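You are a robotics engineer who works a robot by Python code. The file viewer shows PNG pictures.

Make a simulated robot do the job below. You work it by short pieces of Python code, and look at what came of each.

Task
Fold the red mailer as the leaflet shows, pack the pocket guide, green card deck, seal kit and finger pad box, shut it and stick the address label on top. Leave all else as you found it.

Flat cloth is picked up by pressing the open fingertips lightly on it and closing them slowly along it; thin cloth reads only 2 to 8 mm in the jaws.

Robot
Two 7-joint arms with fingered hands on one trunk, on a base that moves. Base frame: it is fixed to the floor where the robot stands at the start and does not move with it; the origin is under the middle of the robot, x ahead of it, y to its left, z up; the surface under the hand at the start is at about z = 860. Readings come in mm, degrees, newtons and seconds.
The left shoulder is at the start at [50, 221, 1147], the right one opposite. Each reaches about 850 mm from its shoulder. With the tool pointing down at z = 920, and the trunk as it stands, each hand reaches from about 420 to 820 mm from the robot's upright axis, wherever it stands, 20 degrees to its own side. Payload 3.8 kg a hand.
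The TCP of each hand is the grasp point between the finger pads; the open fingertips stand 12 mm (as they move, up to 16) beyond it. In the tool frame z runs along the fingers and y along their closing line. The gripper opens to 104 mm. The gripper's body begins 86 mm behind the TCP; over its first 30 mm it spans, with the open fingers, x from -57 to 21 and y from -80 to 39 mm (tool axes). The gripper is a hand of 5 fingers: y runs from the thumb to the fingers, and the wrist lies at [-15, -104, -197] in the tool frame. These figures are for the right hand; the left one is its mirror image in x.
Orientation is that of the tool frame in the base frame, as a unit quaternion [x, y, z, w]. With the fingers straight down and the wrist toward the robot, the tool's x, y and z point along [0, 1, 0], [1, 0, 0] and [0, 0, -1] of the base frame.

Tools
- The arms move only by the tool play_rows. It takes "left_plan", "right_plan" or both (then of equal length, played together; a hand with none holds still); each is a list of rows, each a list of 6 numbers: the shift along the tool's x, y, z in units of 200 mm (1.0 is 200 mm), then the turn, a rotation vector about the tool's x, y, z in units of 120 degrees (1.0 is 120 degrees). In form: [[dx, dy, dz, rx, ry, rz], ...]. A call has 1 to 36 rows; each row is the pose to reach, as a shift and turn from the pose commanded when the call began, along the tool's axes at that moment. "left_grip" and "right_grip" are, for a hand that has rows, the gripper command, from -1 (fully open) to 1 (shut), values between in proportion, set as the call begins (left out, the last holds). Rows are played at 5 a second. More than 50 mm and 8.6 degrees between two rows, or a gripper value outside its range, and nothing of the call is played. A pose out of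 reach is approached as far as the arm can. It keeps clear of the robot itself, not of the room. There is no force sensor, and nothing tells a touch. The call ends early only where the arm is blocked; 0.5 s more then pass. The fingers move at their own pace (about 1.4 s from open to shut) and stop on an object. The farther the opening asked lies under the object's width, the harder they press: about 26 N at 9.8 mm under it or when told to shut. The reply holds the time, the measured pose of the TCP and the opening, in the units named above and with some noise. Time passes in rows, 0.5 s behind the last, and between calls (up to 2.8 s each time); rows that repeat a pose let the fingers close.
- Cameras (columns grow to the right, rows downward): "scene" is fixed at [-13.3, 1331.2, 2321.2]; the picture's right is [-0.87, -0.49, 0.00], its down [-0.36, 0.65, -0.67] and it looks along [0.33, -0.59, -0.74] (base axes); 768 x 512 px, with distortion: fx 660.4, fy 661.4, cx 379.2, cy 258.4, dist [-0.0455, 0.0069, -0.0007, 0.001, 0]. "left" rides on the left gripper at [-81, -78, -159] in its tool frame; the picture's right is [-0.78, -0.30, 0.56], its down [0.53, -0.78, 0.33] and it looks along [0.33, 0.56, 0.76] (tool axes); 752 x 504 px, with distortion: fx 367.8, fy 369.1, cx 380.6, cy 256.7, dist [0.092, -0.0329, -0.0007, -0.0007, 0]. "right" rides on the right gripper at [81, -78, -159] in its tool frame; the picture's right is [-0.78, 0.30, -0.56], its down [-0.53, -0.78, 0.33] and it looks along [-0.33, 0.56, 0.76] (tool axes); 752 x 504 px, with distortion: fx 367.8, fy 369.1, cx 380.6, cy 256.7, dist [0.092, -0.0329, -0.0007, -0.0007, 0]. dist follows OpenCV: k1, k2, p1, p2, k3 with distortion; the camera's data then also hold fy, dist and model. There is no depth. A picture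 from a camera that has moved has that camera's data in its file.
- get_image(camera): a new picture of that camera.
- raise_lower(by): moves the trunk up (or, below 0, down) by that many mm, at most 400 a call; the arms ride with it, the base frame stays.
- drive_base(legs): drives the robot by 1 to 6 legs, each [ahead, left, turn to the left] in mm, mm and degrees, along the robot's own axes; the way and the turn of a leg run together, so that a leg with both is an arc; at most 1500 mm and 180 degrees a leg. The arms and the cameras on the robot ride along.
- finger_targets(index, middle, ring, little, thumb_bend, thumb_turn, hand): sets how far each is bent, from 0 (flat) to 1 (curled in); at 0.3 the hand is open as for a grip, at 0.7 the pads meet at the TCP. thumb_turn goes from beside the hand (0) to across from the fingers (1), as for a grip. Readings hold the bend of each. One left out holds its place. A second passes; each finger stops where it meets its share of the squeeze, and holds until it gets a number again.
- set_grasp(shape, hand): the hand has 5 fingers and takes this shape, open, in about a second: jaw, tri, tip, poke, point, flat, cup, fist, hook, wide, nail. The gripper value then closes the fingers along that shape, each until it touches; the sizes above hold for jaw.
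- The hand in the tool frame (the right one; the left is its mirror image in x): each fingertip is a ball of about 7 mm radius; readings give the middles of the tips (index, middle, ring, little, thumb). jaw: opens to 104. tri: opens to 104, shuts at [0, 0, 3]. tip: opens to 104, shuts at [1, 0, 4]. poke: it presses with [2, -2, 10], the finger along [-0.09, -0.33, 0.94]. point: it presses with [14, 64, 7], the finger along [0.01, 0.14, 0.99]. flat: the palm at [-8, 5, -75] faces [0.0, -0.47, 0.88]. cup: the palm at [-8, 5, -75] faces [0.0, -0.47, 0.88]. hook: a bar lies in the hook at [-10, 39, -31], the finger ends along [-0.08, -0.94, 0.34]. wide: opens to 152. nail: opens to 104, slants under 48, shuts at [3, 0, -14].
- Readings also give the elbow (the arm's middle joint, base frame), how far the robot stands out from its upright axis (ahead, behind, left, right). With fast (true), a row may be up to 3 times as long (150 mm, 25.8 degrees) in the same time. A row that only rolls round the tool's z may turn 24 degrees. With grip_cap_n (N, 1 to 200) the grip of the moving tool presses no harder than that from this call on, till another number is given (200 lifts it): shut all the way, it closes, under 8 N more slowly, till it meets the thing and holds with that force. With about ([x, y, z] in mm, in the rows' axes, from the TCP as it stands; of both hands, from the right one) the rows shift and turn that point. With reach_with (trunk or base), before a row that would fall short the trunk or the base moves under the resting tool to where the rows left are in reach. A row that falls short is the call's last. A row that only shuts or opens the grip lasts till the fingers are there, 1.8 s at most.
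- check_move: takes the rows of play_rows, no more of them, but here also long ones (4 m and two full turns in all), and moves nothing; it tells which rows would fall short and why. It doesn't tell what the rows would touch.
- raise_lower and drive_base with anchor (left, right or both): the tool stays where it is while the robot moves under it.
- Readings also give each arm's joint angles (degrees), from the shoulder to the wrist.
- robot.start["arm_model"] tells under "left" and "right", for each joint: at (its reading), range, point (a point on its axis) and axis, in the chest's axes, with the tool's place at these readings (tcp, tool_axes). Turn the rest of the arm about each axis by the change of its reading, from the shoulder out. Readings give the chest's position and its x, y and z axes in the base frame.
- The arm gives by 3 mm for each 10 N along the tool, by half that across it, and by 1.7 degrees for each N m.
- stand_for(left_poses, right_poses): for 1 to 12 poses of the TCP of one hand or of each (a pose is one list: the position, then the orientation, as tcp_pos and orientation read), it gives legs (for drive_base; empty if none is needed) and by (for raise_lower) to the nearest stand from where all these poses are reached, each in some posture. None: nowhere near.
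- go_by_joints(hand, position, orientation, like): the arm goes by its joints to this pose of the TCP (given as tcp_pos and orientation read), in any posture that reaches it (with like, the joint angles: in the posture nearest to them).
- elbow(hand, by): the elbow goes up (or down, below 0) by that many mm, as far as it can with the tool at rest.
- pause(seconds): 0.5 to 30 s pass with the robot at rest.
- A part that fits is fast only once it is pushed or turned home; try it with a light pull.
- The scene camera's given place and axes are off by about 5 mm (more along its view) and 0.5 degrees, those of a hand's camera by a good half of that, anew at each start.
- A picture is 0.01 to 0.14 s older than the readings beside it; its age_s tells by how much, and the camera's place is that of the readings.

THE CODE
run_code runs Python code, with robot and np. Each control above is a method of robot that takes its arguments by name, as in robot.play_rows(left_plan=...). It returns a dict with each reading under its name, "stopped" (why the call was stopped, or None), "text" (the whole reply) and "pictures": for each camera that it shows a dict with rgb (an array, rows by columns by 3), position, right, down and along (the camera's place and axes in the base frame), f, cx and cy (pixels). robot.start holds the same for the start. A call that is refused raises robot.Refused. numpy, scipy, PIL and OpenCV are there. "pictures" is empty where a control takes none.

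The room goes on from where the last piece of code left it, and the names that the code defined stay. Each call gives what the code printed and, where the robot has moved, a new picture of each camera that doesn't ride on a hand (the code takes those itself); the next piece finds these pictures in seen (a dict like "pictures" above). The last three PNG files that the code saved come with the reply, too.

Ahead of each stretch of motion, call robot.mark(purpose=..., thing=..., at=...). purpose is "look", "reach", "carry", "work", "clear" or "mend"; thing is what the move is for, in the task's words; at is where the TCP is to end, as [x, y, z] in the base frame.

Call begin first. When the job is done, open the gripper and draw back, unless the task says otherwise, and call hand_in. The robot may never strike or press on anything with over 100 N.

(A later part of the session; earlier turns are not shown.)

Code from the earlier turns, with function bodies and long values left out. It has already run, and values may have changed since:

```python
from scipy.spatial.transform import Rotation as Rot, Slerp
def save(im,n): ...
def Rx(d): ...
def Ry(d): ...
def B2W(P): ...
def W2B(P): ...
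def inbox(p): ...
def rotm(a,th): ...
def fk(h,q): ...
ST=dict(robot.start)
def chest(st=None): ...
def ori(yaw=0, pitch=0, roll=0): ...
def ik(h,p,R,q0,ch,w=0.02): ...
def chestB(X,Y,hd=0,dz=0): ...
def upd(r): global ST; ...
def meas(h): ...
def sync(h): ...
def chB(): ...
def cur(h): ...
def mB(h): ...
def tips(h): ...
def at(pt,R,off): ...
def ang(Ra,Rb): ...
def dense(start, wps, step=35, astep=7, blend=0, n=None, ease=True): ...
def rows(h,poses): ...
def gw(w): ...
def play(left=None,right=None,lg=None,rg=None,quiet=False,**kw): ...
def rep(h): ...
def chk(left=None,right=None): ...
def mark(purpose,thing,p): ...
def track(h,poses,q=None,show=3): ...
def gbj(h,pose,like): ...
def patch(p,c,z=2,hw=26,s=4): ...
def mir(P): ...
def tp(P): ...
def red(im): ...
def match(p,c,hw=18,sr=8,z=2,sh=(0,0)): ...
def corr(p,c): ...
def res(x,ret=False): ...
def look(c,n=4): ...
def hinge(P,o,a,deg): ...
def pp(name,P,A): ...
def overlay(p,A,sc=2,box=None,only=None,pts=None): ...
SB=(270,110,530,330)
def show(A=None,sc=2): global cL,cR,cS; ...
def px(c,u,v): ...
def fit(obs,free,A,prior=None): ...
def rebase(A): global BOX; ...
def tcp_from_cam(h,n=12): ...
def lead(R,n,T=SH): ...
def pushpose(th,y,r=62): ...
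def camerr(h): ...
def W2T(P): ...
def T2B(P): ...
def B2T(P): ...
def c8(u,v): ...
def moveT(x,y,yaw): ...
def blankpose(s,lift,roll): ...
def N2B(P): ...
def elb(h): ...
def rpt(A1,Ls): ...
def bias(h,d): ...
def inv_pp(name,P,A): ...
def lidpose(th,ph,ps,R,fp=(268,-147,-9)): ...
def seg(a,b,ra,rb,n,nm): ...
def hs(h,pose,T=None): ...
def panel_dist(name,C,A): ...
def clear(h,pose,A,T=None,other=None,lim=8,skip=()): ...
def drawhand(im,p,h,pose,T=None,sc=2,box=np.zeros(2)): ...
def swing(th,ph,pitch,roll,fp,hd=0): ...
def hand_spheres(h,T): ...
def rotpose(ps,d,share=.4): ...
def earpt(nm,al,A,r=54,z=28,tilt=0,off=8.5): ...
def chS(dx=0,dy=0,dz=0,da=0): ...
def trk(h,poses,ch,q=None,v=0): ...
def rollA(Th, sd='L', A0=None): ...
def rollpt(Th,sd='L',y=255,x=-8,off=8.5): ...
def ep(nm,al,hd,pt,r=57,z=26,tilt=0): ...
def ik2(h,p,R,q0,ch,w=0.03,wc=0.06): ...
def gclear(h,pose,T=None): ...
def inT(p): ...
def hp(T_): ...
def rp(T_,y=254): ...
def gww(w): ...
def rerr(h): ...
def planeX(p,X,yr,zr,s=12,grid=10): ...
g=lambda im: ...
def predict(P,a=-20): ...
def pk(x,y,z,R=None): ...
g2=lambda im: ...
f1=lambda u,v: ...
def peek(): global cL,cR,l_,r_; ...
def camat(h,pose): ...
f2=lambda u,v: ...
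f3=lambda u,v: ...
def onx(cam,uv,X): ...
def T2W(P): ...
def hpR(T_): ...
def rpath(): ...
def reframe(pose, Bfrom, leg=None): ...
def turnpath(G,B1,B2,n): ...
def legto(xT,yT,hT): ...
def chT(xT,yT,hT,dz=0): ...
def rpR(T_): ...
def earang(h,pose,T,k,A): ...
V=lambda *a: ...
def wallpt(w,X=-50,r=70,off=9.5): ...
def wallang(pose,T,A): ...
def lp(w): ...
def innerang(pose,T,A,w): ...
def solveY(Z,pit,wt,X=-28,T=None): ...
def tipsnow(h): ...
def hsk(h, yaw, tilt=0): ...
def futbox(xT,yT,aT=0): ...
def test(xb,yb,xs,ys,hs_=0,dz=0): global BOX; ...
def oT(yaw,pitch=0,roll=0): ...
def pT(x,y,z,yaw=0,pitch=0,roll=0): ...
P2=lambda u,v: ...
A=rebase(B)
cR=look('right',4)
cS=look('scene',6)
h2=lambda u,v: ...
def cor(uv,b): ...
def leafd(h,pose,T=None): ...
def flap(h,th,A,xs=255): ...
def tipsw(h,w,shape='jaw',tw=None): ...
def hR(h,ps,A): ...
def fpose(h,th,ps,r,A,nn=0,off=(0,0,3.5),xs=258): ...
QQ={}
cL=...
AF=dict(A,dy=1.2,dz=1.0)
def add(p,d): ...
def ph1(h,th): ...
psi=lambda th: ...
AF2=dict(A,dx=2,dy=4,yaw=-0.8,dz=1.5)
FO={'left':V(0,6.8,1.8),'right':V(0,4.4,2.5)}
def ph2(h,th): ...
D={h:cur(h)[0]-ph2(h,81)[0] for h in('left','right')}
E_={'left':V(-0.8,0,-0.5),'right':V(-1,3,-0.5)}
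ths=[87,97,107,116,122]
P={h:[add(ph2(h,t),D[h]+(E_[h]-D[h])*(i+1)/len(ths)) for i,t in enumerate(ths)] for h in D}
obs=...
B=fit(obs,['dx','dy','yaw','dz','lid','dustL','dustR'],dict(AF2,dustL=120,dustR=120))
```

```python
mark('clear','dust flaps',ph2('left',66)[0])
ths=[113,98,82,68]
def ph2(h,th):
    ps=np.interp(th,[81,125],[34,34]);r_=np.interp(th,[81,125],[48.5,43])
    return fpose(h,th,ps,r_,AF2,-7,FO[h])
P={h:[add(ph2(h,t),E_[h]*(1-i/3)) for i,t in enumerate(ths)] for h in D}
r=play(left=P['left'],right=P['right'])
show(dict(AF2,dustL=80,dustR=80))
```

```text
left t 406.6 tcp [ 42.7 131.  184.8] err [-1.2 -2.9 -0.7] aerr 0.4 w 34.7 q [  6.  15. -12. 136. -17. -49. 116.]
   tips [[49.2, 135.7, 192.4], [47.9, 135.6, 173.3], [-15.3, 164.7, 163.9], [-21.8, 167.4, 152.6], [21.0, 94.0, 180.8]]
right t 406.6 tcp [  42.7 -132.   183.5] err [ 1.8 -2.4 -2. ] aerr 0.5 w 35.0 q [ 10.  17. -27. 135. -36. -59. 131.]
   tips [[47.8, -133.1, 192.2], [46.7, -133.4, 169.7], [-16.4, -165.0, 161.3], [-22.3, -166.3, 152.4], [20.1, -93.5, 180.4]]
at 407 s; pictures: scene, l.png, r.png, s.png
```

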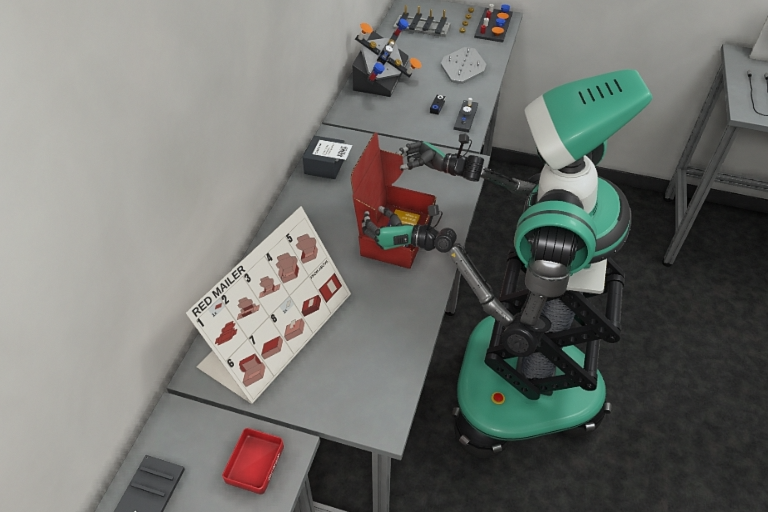

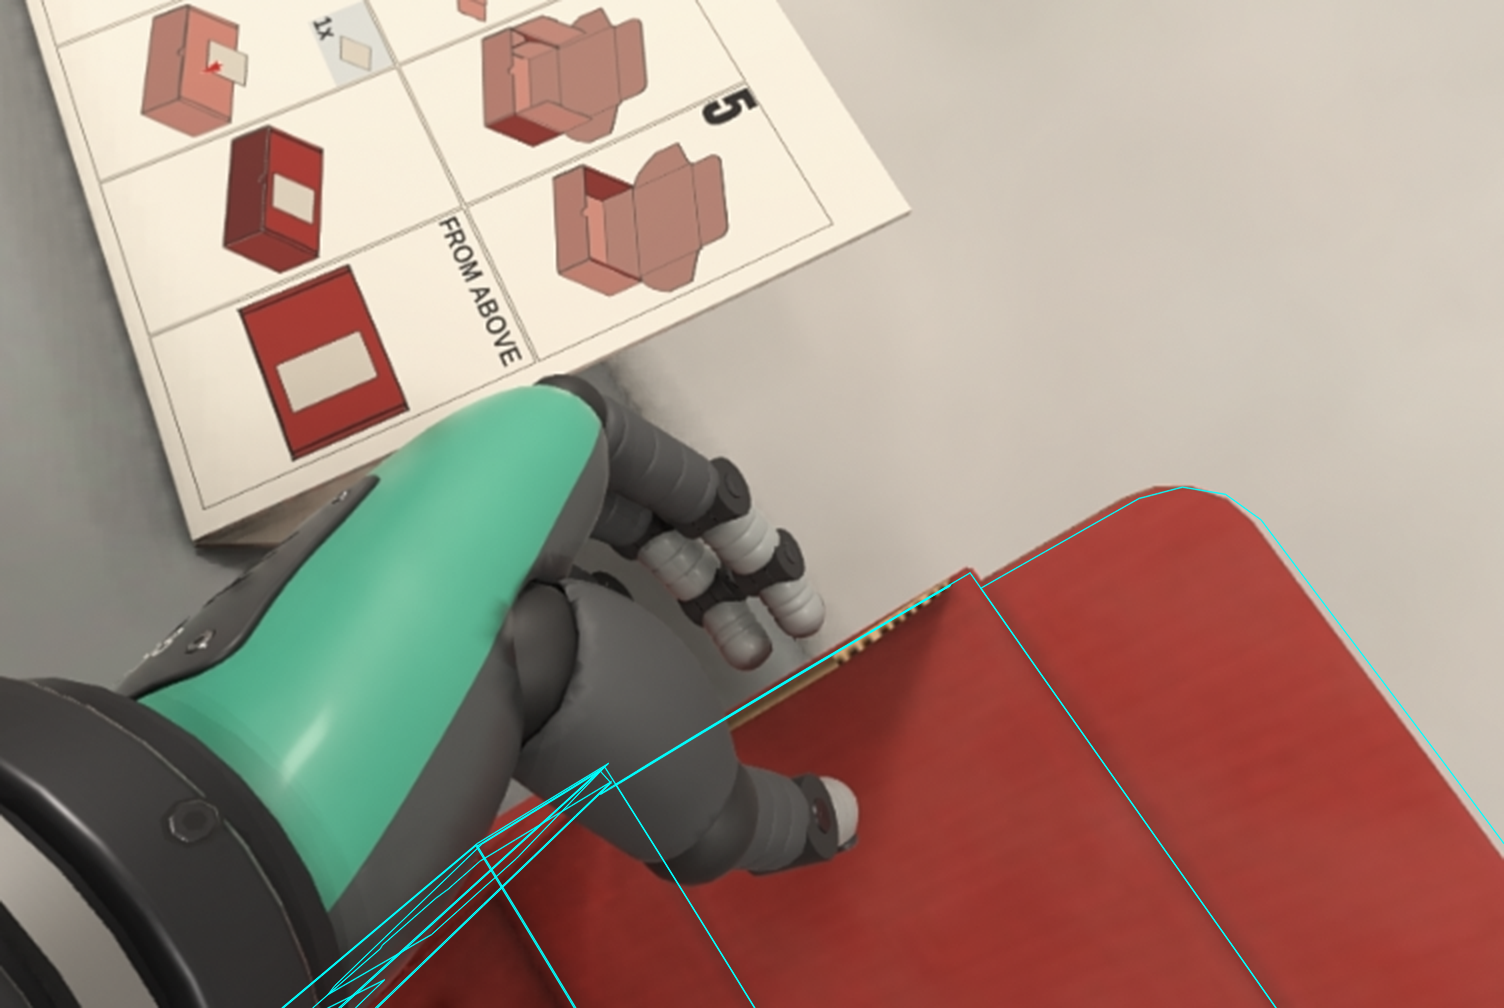

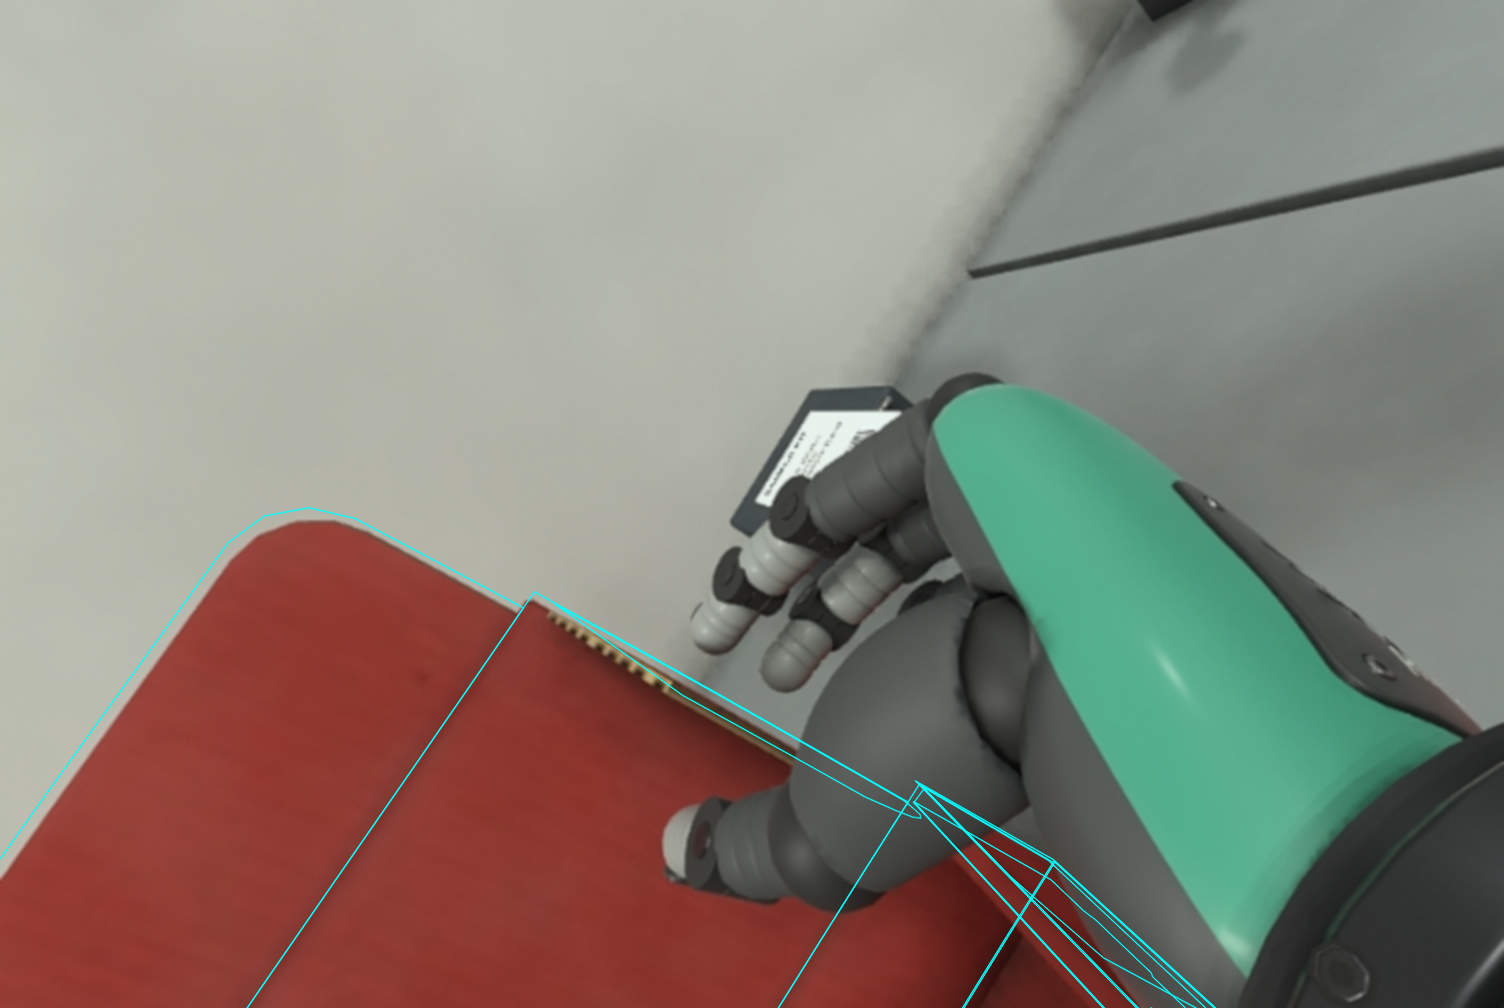

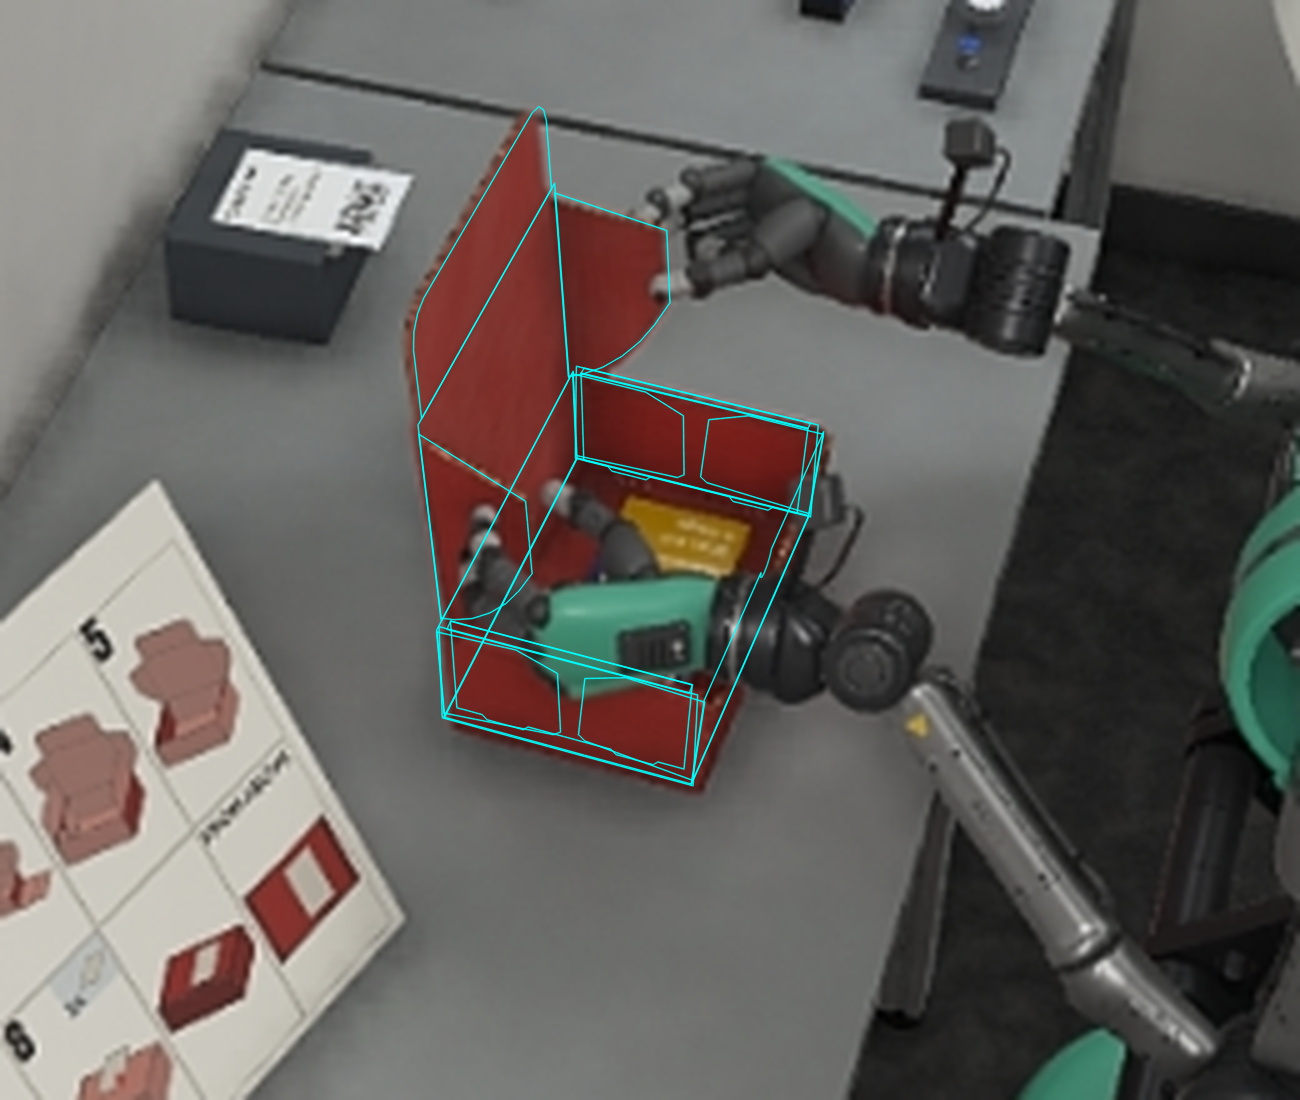

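```python
obs=[('l','dustL',(273,176.5),(837,660)),('l','dustL',(296,110.5),(947,583)),('l','lid',(303,110.5),(969,568)),
('r','dustR',(273,-176.5),(667,686)),('r','dustR',(296,-110.5),(549,615)),('r','lid',(303,-110.5),(530,601)),
('l','tuck',[(372,-80),(372,80)],(1400,722)),('r','tuck',[(372,-80),(372,80)],(120,716)),
('s','tuck',[(372,-80),(372,80)],(462,215)),('s','base',[(-77.5,123),(77.5,123)],(580,761)),('s','base',(-77.5,123),(702,794))]
B=fit(obs,['dx','dy','yaw','dz','lid','dustL','dustR'],dict(AF2,dustL=80,dustR=80))
save(overlay(cS,B,5,SB),'s');save(overlay(cL,B,2),'l');save(overlay(cR,B,2),'r')
```

```text
{'dx': -13.0, 'dy': 7.1, 'yaw': -1.3, 'dz': 2.8, 'lid': -6.7, 'dustL': 83.5, 'dustR': 76.7} res [ 0.4 -0.2 -0.8 -1.3 -2.  -0.2  0.3  0.2  1.6 -1.   0.6 -0.5 -1.4 -2.5  0.   0.2  1.5  0.9]
at 407 s; pictures: s.png, l.png, r.png
```

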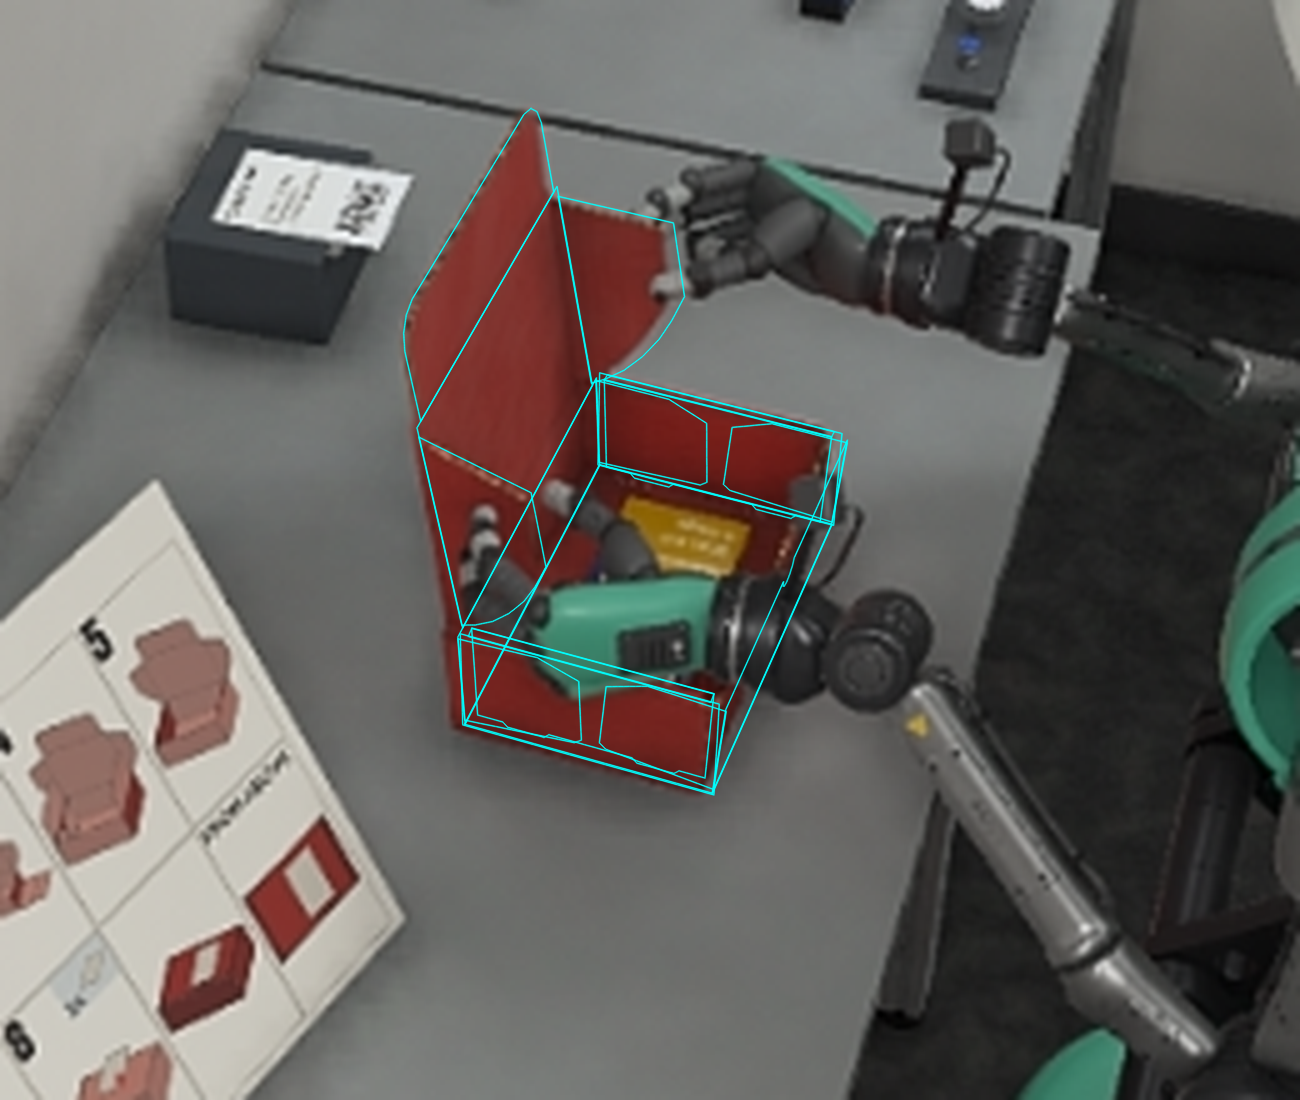

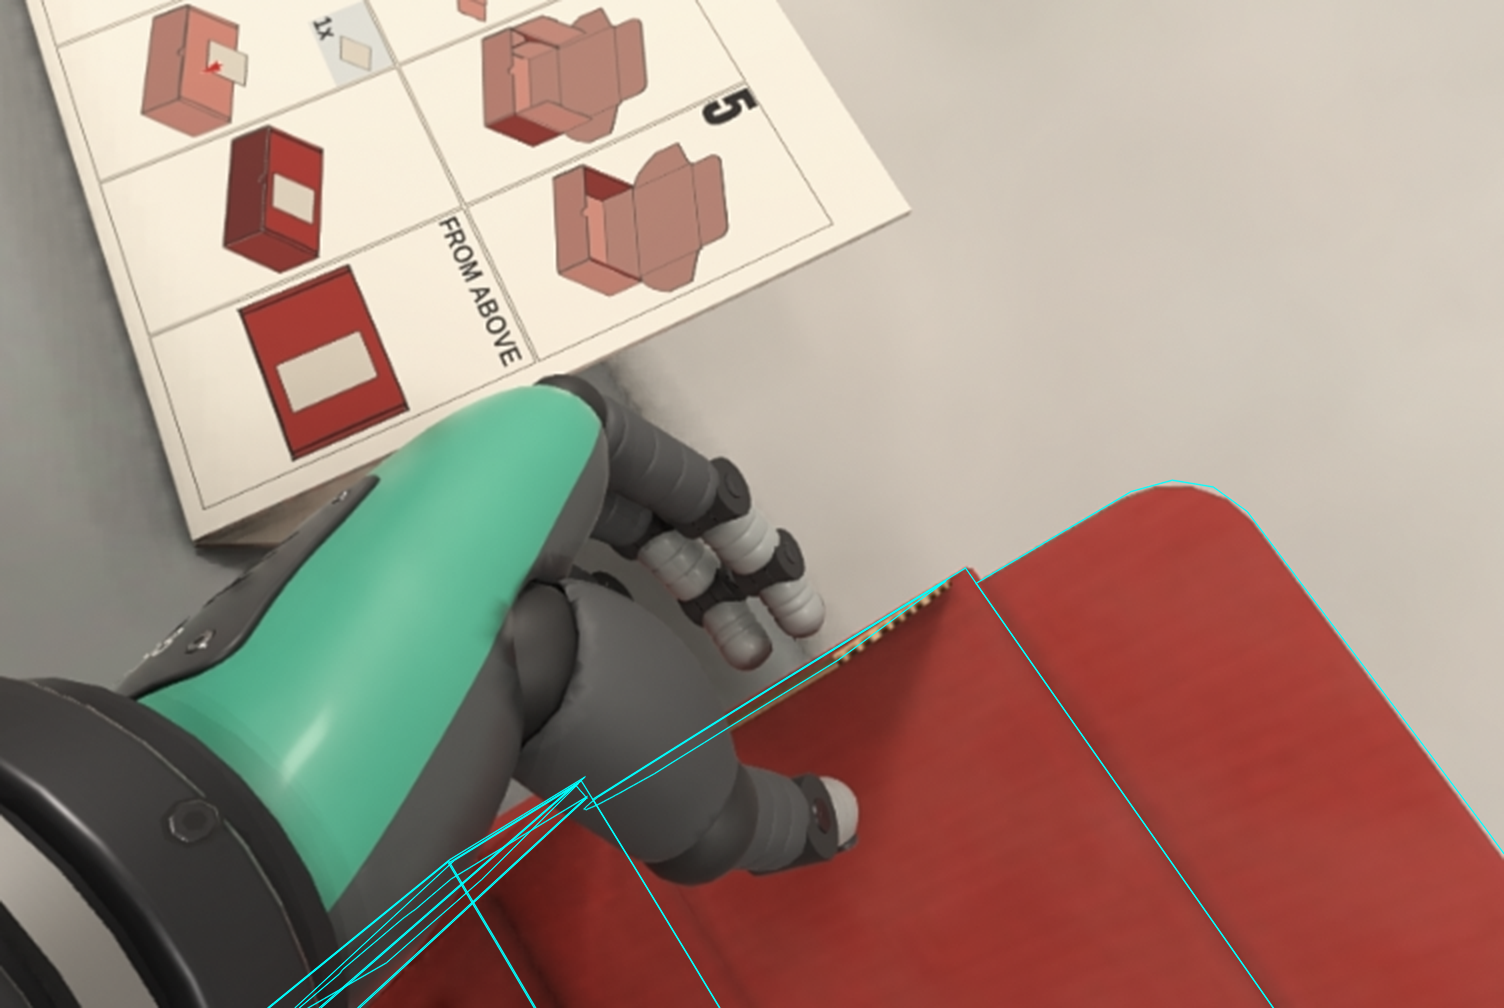

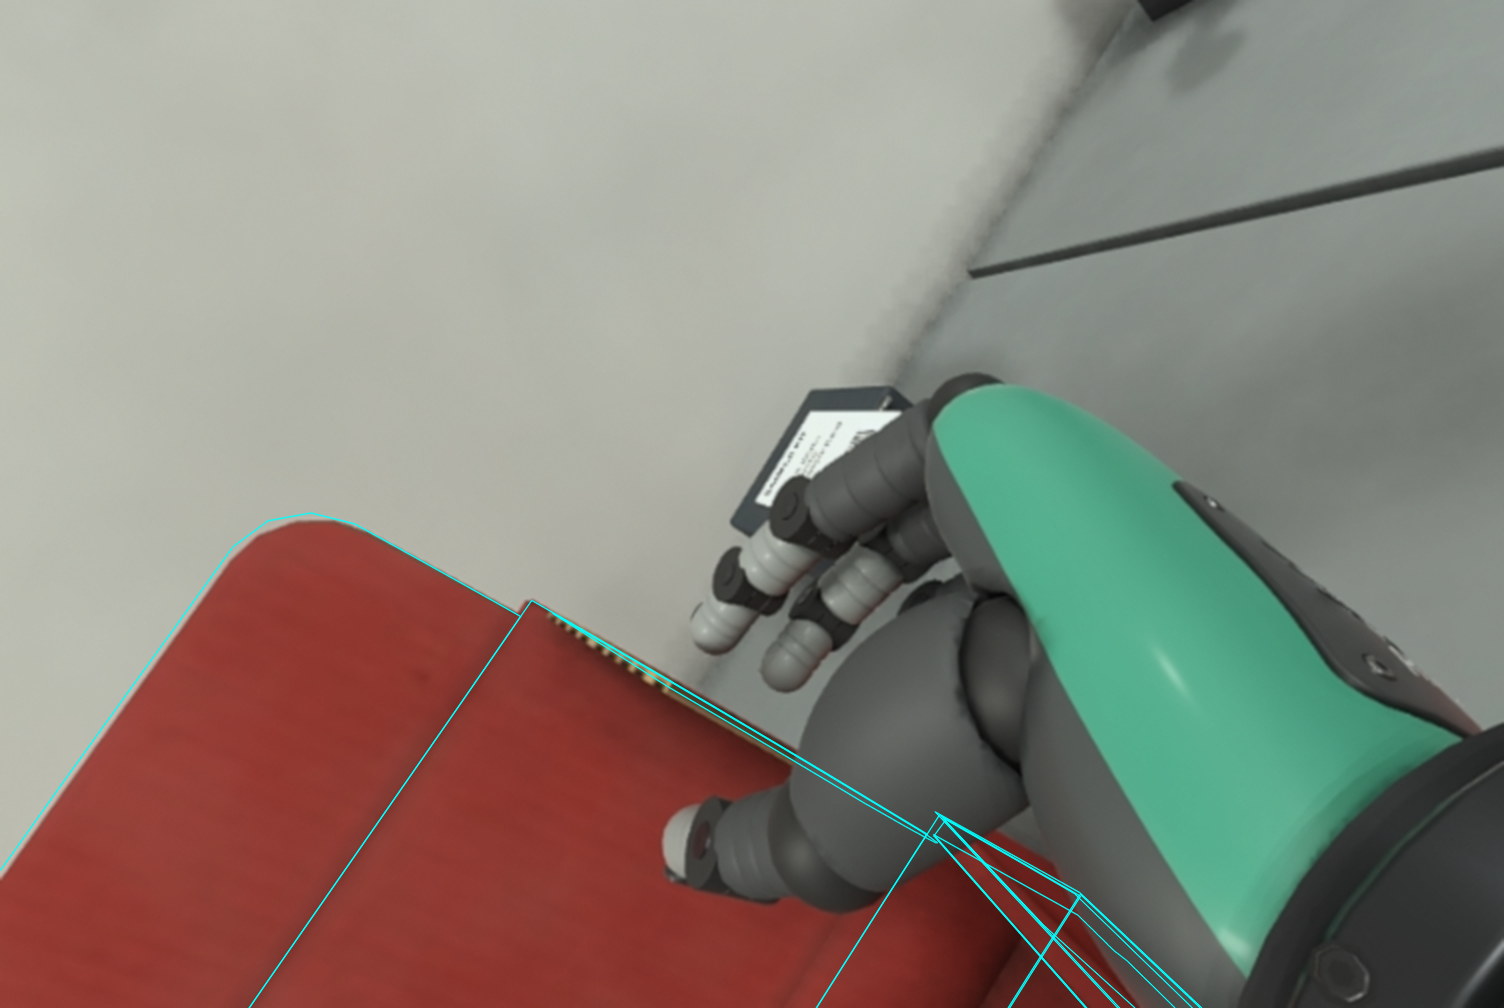

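```python
B=fit(obs[:9],['lid','dz','dustL','dustR'],dict(A,dx=-3,dy=4.8,yaw=-0.4,dustL=80,dustR=80))
A=rebase(B);A['dz']=1.0
def tuckf(A,Y=0):
    o=pp('tuck',[303,Y,0.7],A);return o,pp('tuck',[304,Y,0.7],A)-o,pp('tuck',[303,Y,1.7],A)-o
print(tuckf(A))
YP=-15
def tpose(A,s,pitch,nn=0,off=(0,0,3)):
    o,u,n=tuckf(A,YP);return at(o+s*u+nn*n,ori(0,pitch),off)
TSH=tipsw('right',-2,'tri');TSHL=tipsw('left',-2,'tri')
for hd,pt,ro in((97,45,22),(100,45,15),(95,42,25),(90,45,25)):
    R=ori(hd,pt,ro);p=(V(97,-20,42),R)
    wr=p[0]+R@V(-15,-104,-197);cam=p[0]+R@V(84,-83,-166)
    Q,E=trk('right',dense(cur('right'),[(V(60,-215,150),hsk('right',55)),p]),chB())
    print(hd,pt,ro,B2T(wr).round(),cam.round(),clear('right',p,A,TSH,lim=14),Q[-1].round(),E.max().round(1),(chB()[1]@fk('right',Q[-1])[2][3]+chB()[0]).round())
def pre(t):
    B=dict(A,tuck=t,lid=np.interp(t,[0,30,97],[A['lid'],A['lid']+3,7]))
    return B,tpose(B,48,np.interp(t,[0,40,70,97],[23,52,76,92]))
PT=[pre(t)[1] for t in range(0,98,8)]
Q,E=trk('left',dense(cur('left'),[(V(10,110,245),hsk('left',-25)),PT[0]])+PT,chB())
for t,q,p in zip(range(0,98,8),Q[-len(PT):],PT):print(t,p[0].round(),q.round(),(chB()[1]@fk('left',q)[2][3]+chB()[0]).round(),{k:v for k,v in clear('left',p,pre(t)[0],TSHL,lim=6).items() if 'T>tuck' not in k})
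print(E.max())
```

```text
{'lid': -4.6, 'dz': 1.6, 'dustL': 82.7, 'dustR': 79.7} res [-1.5  0.8 -0.2 -1.6 -1.5 -0.4 -0.3 -0.2  1.9 -5.2  1.2 -4.5 -1.1 -2.  -0.7]
BOX {'o': array([628.32,  90.58, 860.  ]), 'a': np.float64(10.31382305984212)}
(array([ 99.17,   0.  , 225.99]), array([0.12, 0.  , 0.99]), array([-0.99,  0.  ,  0.12]))
97 45 22 [ 223. -204.   97.] [  63. -202.  128.] {'indexM>back-': 8, 'indexT>back-': 0, 'thumbB>back-': 12, 'thumbM>back-': 8, 'thumbT>back-': 6, 'indexP>lid-': 13, 'indexM>lid-': 9, 'indexT>lid-': 13, 'thumbB>lid-': 14} [ 74.   7. -55.  20. -44.  86. 100.] 0.0 [-153. -270.  184.]
100 45 15 [ 227. -202.  102.] [  63. -205.  120.] {'indexP>back-': 12, 'indexM>back-': 5, 'indexT>back-': -1, 'thumbB>back-': 12, 'thumbM>back-': 8, 'thumbT>back-': 7, 'indexP>lid-': 8, 'indexM>lid-': 7, 'indexT>lid-': 13, 'thumbB>lid-': 13} [ 77.   3. -53.  12. -47.  91.  91.] 0.4 [-149. -250.  199.]
95 42 25 [ 223. -202.  105.] [  65. -196.  139.] {'indexM>back-': 9, 'indexT>back-': 0, 'thumbB>back-': 13, 'thumbM>back-': 7, 'thumbT>back-': 6, 'indexM>lid-': 11, 'indexT>lid-': 14, 'thumbB>lid-': 14} [ 74.   9. -57.  24. -44.  84. 106.] 0.0 [-154. -280.  183.]
90 45 25 [ 200. -209.   95.] [  46. -196.  131.] {'indexM>back-': 10, 'indexT>back-': 1, 'thumbB>back-': 7, 'thumbM>back-': 6, 'thumbT>back-': 5, 'indexM>lid-': 11, 'indexT>lid-': 14, 'thumbB>lid-': 9, 'palm>lid-': 13, 'palm>dustR-': 14} [ 67.  18. -55.  42. -43.  72. 110.] 0.0 [-173. -324.  153.]
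0 [104. -15. 276.] [ 73.   8. -39. 102.  11. -99.  39.] [-177.  204.  182.] {'indexM>tuck-': 0, 'middleM>tuck-': 1}
8 [ 94. -15. 277.] [ 70.  10. -41. 109.   7. -97.  41.] [-184.  215.  168.] {'indexM>tuck-': 1, 'middleM>tuck-': 2}
16 [ 84. -15. 276.] [ 67.  13. -43. 114.   2. -94.  44.] [-193.  227.  154.] {'indexM>tuck-': 2, 'middleM>tuck-': 4}
24 [ 75. -15. 274.] [ 64.  15. -46. 119.  -4. -91.  46.] [-203.  239.  142.] {'indexM>tuck-': 3, 'middleM>tuck-': 5, 'thumbM>tuck+': 6}
32 [ 66. -15. 271.] [ 61.  18. -48. 123. -10. -88.  49.] [-214.  252.  130.] {'indexM>tuck-': 4, 'middleM>tuck-': 6, 'thumbM>tuck+': 5}
40 [ 56. -15. 267.] [ 58.  21. -51. 126. -17. -84.  53.] [-226.  264.  120.] {'indexM>tuck-': 5, 'thumbM>tuck+': 4}
48 [ 48. -15. 262.] [ 55.  24. -55. 129. -26. -80.  58.] [-240.  277.  110.] {'thumbM>tuck+': 3}
56 [ 40. -15. 256.] [ 52.  26. -59. 130. -36. -77.  63.] [-253.  288.  102.] {'thumbM>tuck+': 3}
64 [ 34. -15. 249.] [ 50.  29. -62. 129. -47. -74.  70.] [-265.  297.   96.] {'thumbM>tuck+': 2}
72 [ 28. -15. 241.] [ 48.  30. -66. 127. -58. -72.  76.] [-274.  304.   92.] {'thumbM>tuck+': 1}
80 [ 24. -15. 234.] [ 47.  32. -68. 125. -66. -72.  82.] [-280.  308.   90.] {'thumbM>tuck+': 0}
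88 [ 21. -15. 226.] [ 47.  32. -71. 122. -74. -72.  88.] [-283.  310.   89.] {'thumbM>tuck+': -2}
96 [ 19. -15. 218.] [ 47.  32. -73. 119. -82. -73.  94.] [-284.  310.   88.] {'thumbM>tuck+': -3}
5.132061342567577
at 407 s; pictures: none, as the robot has not moved
```

```python
YP=-30
RB=ori(92,45,25);pB=(V(97,-42,42),RB);pB0=(V(116,-50,48),RB)
c=cur('right');slR=Slerp([0,1],Rot.from_matrix([c[1],RB]));sr=lambda s:slR(s).as_matrix()
WR=[(c[0]+V(-26,2,0),c[1]),(V(12,-172,180),sr(.05)),(V(60,-212,150),sr(.4)),(V(118,-175,95),sr(.85)),(V(122,-100,58),RB),pB0]
PR=dense(c,WR,step=36,astep=7,blend=0.6)
c=cur('left');R1=pre(0)[1][1];slL=Slerp([0,1],Rot.from_matrix([c[1],R1]));sl_=lambda s:slL(s).as_matrix()
pE=pre(0)[1]
WL=[(c[0]+V(-24,0,2),c[1]),(V(16,128,232),sl_(.12)),(V(45,85,305),sl_(.55)),(V(88,0,328),sl_(.97)),(pE[0]+V(0,0,32),R1),pE]
PL=dense(c,WL,step=36,astep=7,blend=0.6)
N=max(len(PL),len(PR));print(len(PL),len(PR))
PR=dense(cur('right'),WR,step=36,astep=7,blend=0.6,n=N);PL=dense(c,WL,step=36,astep=7,blend=0.6,n=N)
TL=tipsw('left',40,'tri')
for a,b in zip(PL,PR):
    print(a[0].round(),clear('left',a,A,TL,lim=8),leafd('left',a,TL)[0],b[0].round(),clear('right',b,A,lim=8))
for h,P_ in(('left',PL),('right',PR)):
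    Q,E=trk(h,P_,chB());QQ[h]=Q[-1];print(h,E.max(),Q[-1].round(),Q[:,3].max())
Q,E=trk('left',[pre(t)[1] for t in range(0,98,8)],chB(),QQ['left']);print(E.max(),Q[-1].round())
chk(left=PL,right=PR)
```

```text
17 21
[ 32. 129. 187.] {} 108 [  29. -134.  185.] {'indexT>dustR-': 4, 'middleT>dustR-': 5}
[ 20. 129. 202.] {} 124 [  15. -157.  182.] {}
[ 18. 128. 222.] {} 135 [  17. -176.  177.] {}
[ 18. 124. 238.] {} 142 [  24. -182.  172.] {}
[ 22. 119. 248.] {} 146 [  32. -189.  167.] {}
[ 26. 113. 258.] {} 150 [  40. -195.  162.] {}
[ 30. 107. 268.] {} 154 [  48. -202.  158.] {}
[ 34. 101. 277.] {} 158 [  56. -208.  153.] {}
[ 38.  95. 287.] {} 163 [  63. -210.  147.] {}
[ 42.  90. 297.] {} 168 [  71. -205.  140.] {}
[ 47.  82. 305.] {} 173 [  78. -200.  133.] {}
[ 52.  71. 309.] {} 179 [  86. -196.  126.] {}
[ 58.  59. 312.] {} 187 [  93. -191.  119.] {}
[ 64.  47. 315.] {} 194 [ 100. -186.  112.] {}
[ 70.  35. 319.] {} 201 [ 108. -182.  105.] {}
[ 76.  23. 322.] {} 210 [ 115. -176.   98.] {}
[ 82.  11. 325.] {} 221 [ 119. -158.   87.] {}
[ 89.  -3. 324.] {} 231 [ 120. -129.   72.] {}
[ 99. -21. 313.] {} 238 [ 121. -100.   60.] {}
[104. -30. 290.] {} 237 [118. -67.  51.] {}
[104. -30. 276.] {} 233 [116. -50.  48.] {'thumbT>table': 8}
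left 10.482372434331149 [ 80.  13. -48. 101.  19. -97.  49.] 141.99999999999997
right 0.93300147459846 [ 74.   9. -46.  18. -51.  87. 104.] 141.96557489005323
0.00283136382914403 [ 61.  31. -87. 117. -75. -84.  95.]
every row is in reach
left fingertips at the last pose, as now bent (base frame): [[745.0, 72.0, 1137.0], [742.0, 91.0, 1137.0], [704.0, 98.0, 1195.0], [699.0, 109.0, 1200.0], [700.0, 77.0, 1117.0]]
right fingertips at the last pose, as now bent (base frame): [[745.0, 63.0, 912.0], [765.0, 67.0, 903.0], [804.0, 20.0, 936.0], [816.0, 18.0, 933.0], [750.0, 30.0, 875.0]]
at 407 s; pictures: scene
```

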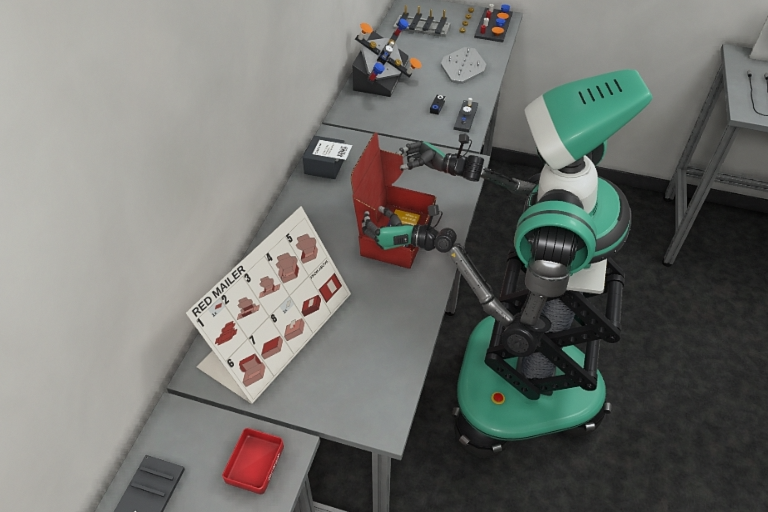

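```python
YP=-36
pB=(V(97,-48,42),RB);pB0=(V(112,-62,53),RB)
c=cur('right')
WR=[(c[0]+V(-24,1,0),c[1]),(V(18,-176,180),sr(.05)),(V(64,-212,150),sr(.4)),(V(116,-175,95),sr(.85)),(V(118,-105,62),RB),pB0]
PR=dense(c,WR,step=38,astep=7.6,blend=0.6)
c=cur('left');pE=pre(0)[1]
WL=[(c[0]+V(-22,2,0),c[1]),(V(24,165,205),sl_(.06)),(V(62,140,280),sl_(.4)),(V(78,70,322),sl_(.75)),(V(92,-10,328),R1),(pE[0]+V(-2,0,30),R1),pE]
PL=dense(c,WL,step=38,astep=7.6,blend=0.6,n=len(PR))
print(len(PL),[max(ang(a[1],b[1]) for a,b in zip(P_,P_[1:])) for P_ in(PL,PR)],[max(np.linalg.norm(a[0]-b[0]) for a,b in zip(P_,P_[1:])) for P_ in(PL,PR)])
bad=[(a[0].round(),clear('left',a,A,TL,lim=7),b[0].round(),clear('right',b,A,lim=4)) for a,b in zip(PL,PR) if clear('left',a,A,TL,lim=7) or clear('right',b,A,lim=4)]
print(bad)
ok=True
for h,P_ in(('left',PL),('right',PR)):
    Q,E=trk(h,P_,chB());QQ[h]=Q[-1];print(h,E.max(),Q[-1].round(),Q[:,3].max());ok&=E.max()<3
print(min(leafd('left',a,TL) for a in PL))
if ok and not bad:
    mark('reach','tuck flap',pE[0])
    r=play(left=PL,right=PR,lg=gw(42))
    show(A)
```

```text
19 [np.float64(6.299172195943333), np.float64(7.46599350400512)] [np.float64(28.152605465497004), np.float64(35.328550943113804)]
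[(array([ 32., 132., 186.]), {'thumbT>dustL+': 7}, array([  29., -136.,  185.]), {})]
left 0.0034181542093016802 [ 84.  15. -53. 100.  23. -96.  53.] 141.12849072576088
right 0.01787824144902038 [ 71.  13. -46.  28. -51.  85. 108.] 141.47193568186407
(107, 'middleP')
at 407 s; pictures: none, as the robot has not moved
```

```python
mark('reach','tuck flap',pE[0])
r=play(left=PL,right=PR,lg=gw(42))
show(A)
```

```text
left t 411.0 tcp [103.8 -37.5 274.3] err [-0.  -1.5 -2.1] aerr 0.1 w 43.2 q [ 84.  15. -54. 100.  23. -95.  54.]
   tips [[130.8, -46.1, 281.5], [131.0, -28.9, 282.1], [75.3, -12.4, 323.3], [72.5, -1.9, 328.7], [78.6, -37.2, 260.7]]
right t 411.0 tcp [111.2 -64.7  49.1] err [-0.8 -2.7 -3.9] aerr 0.3 w 34.7 q [ 71.  14. -46.  27. -50.  85. 107.]
   tips [[103.0, -60.4, 53.1], [123.5, -59.2, 43.9], [154.8, -113.4, 77.6], [164.3, -118.0, 75.8], [102.4, -94.4, 16.8]]
at 411 s; pictures: scene, l.png, r.png, s.png
```

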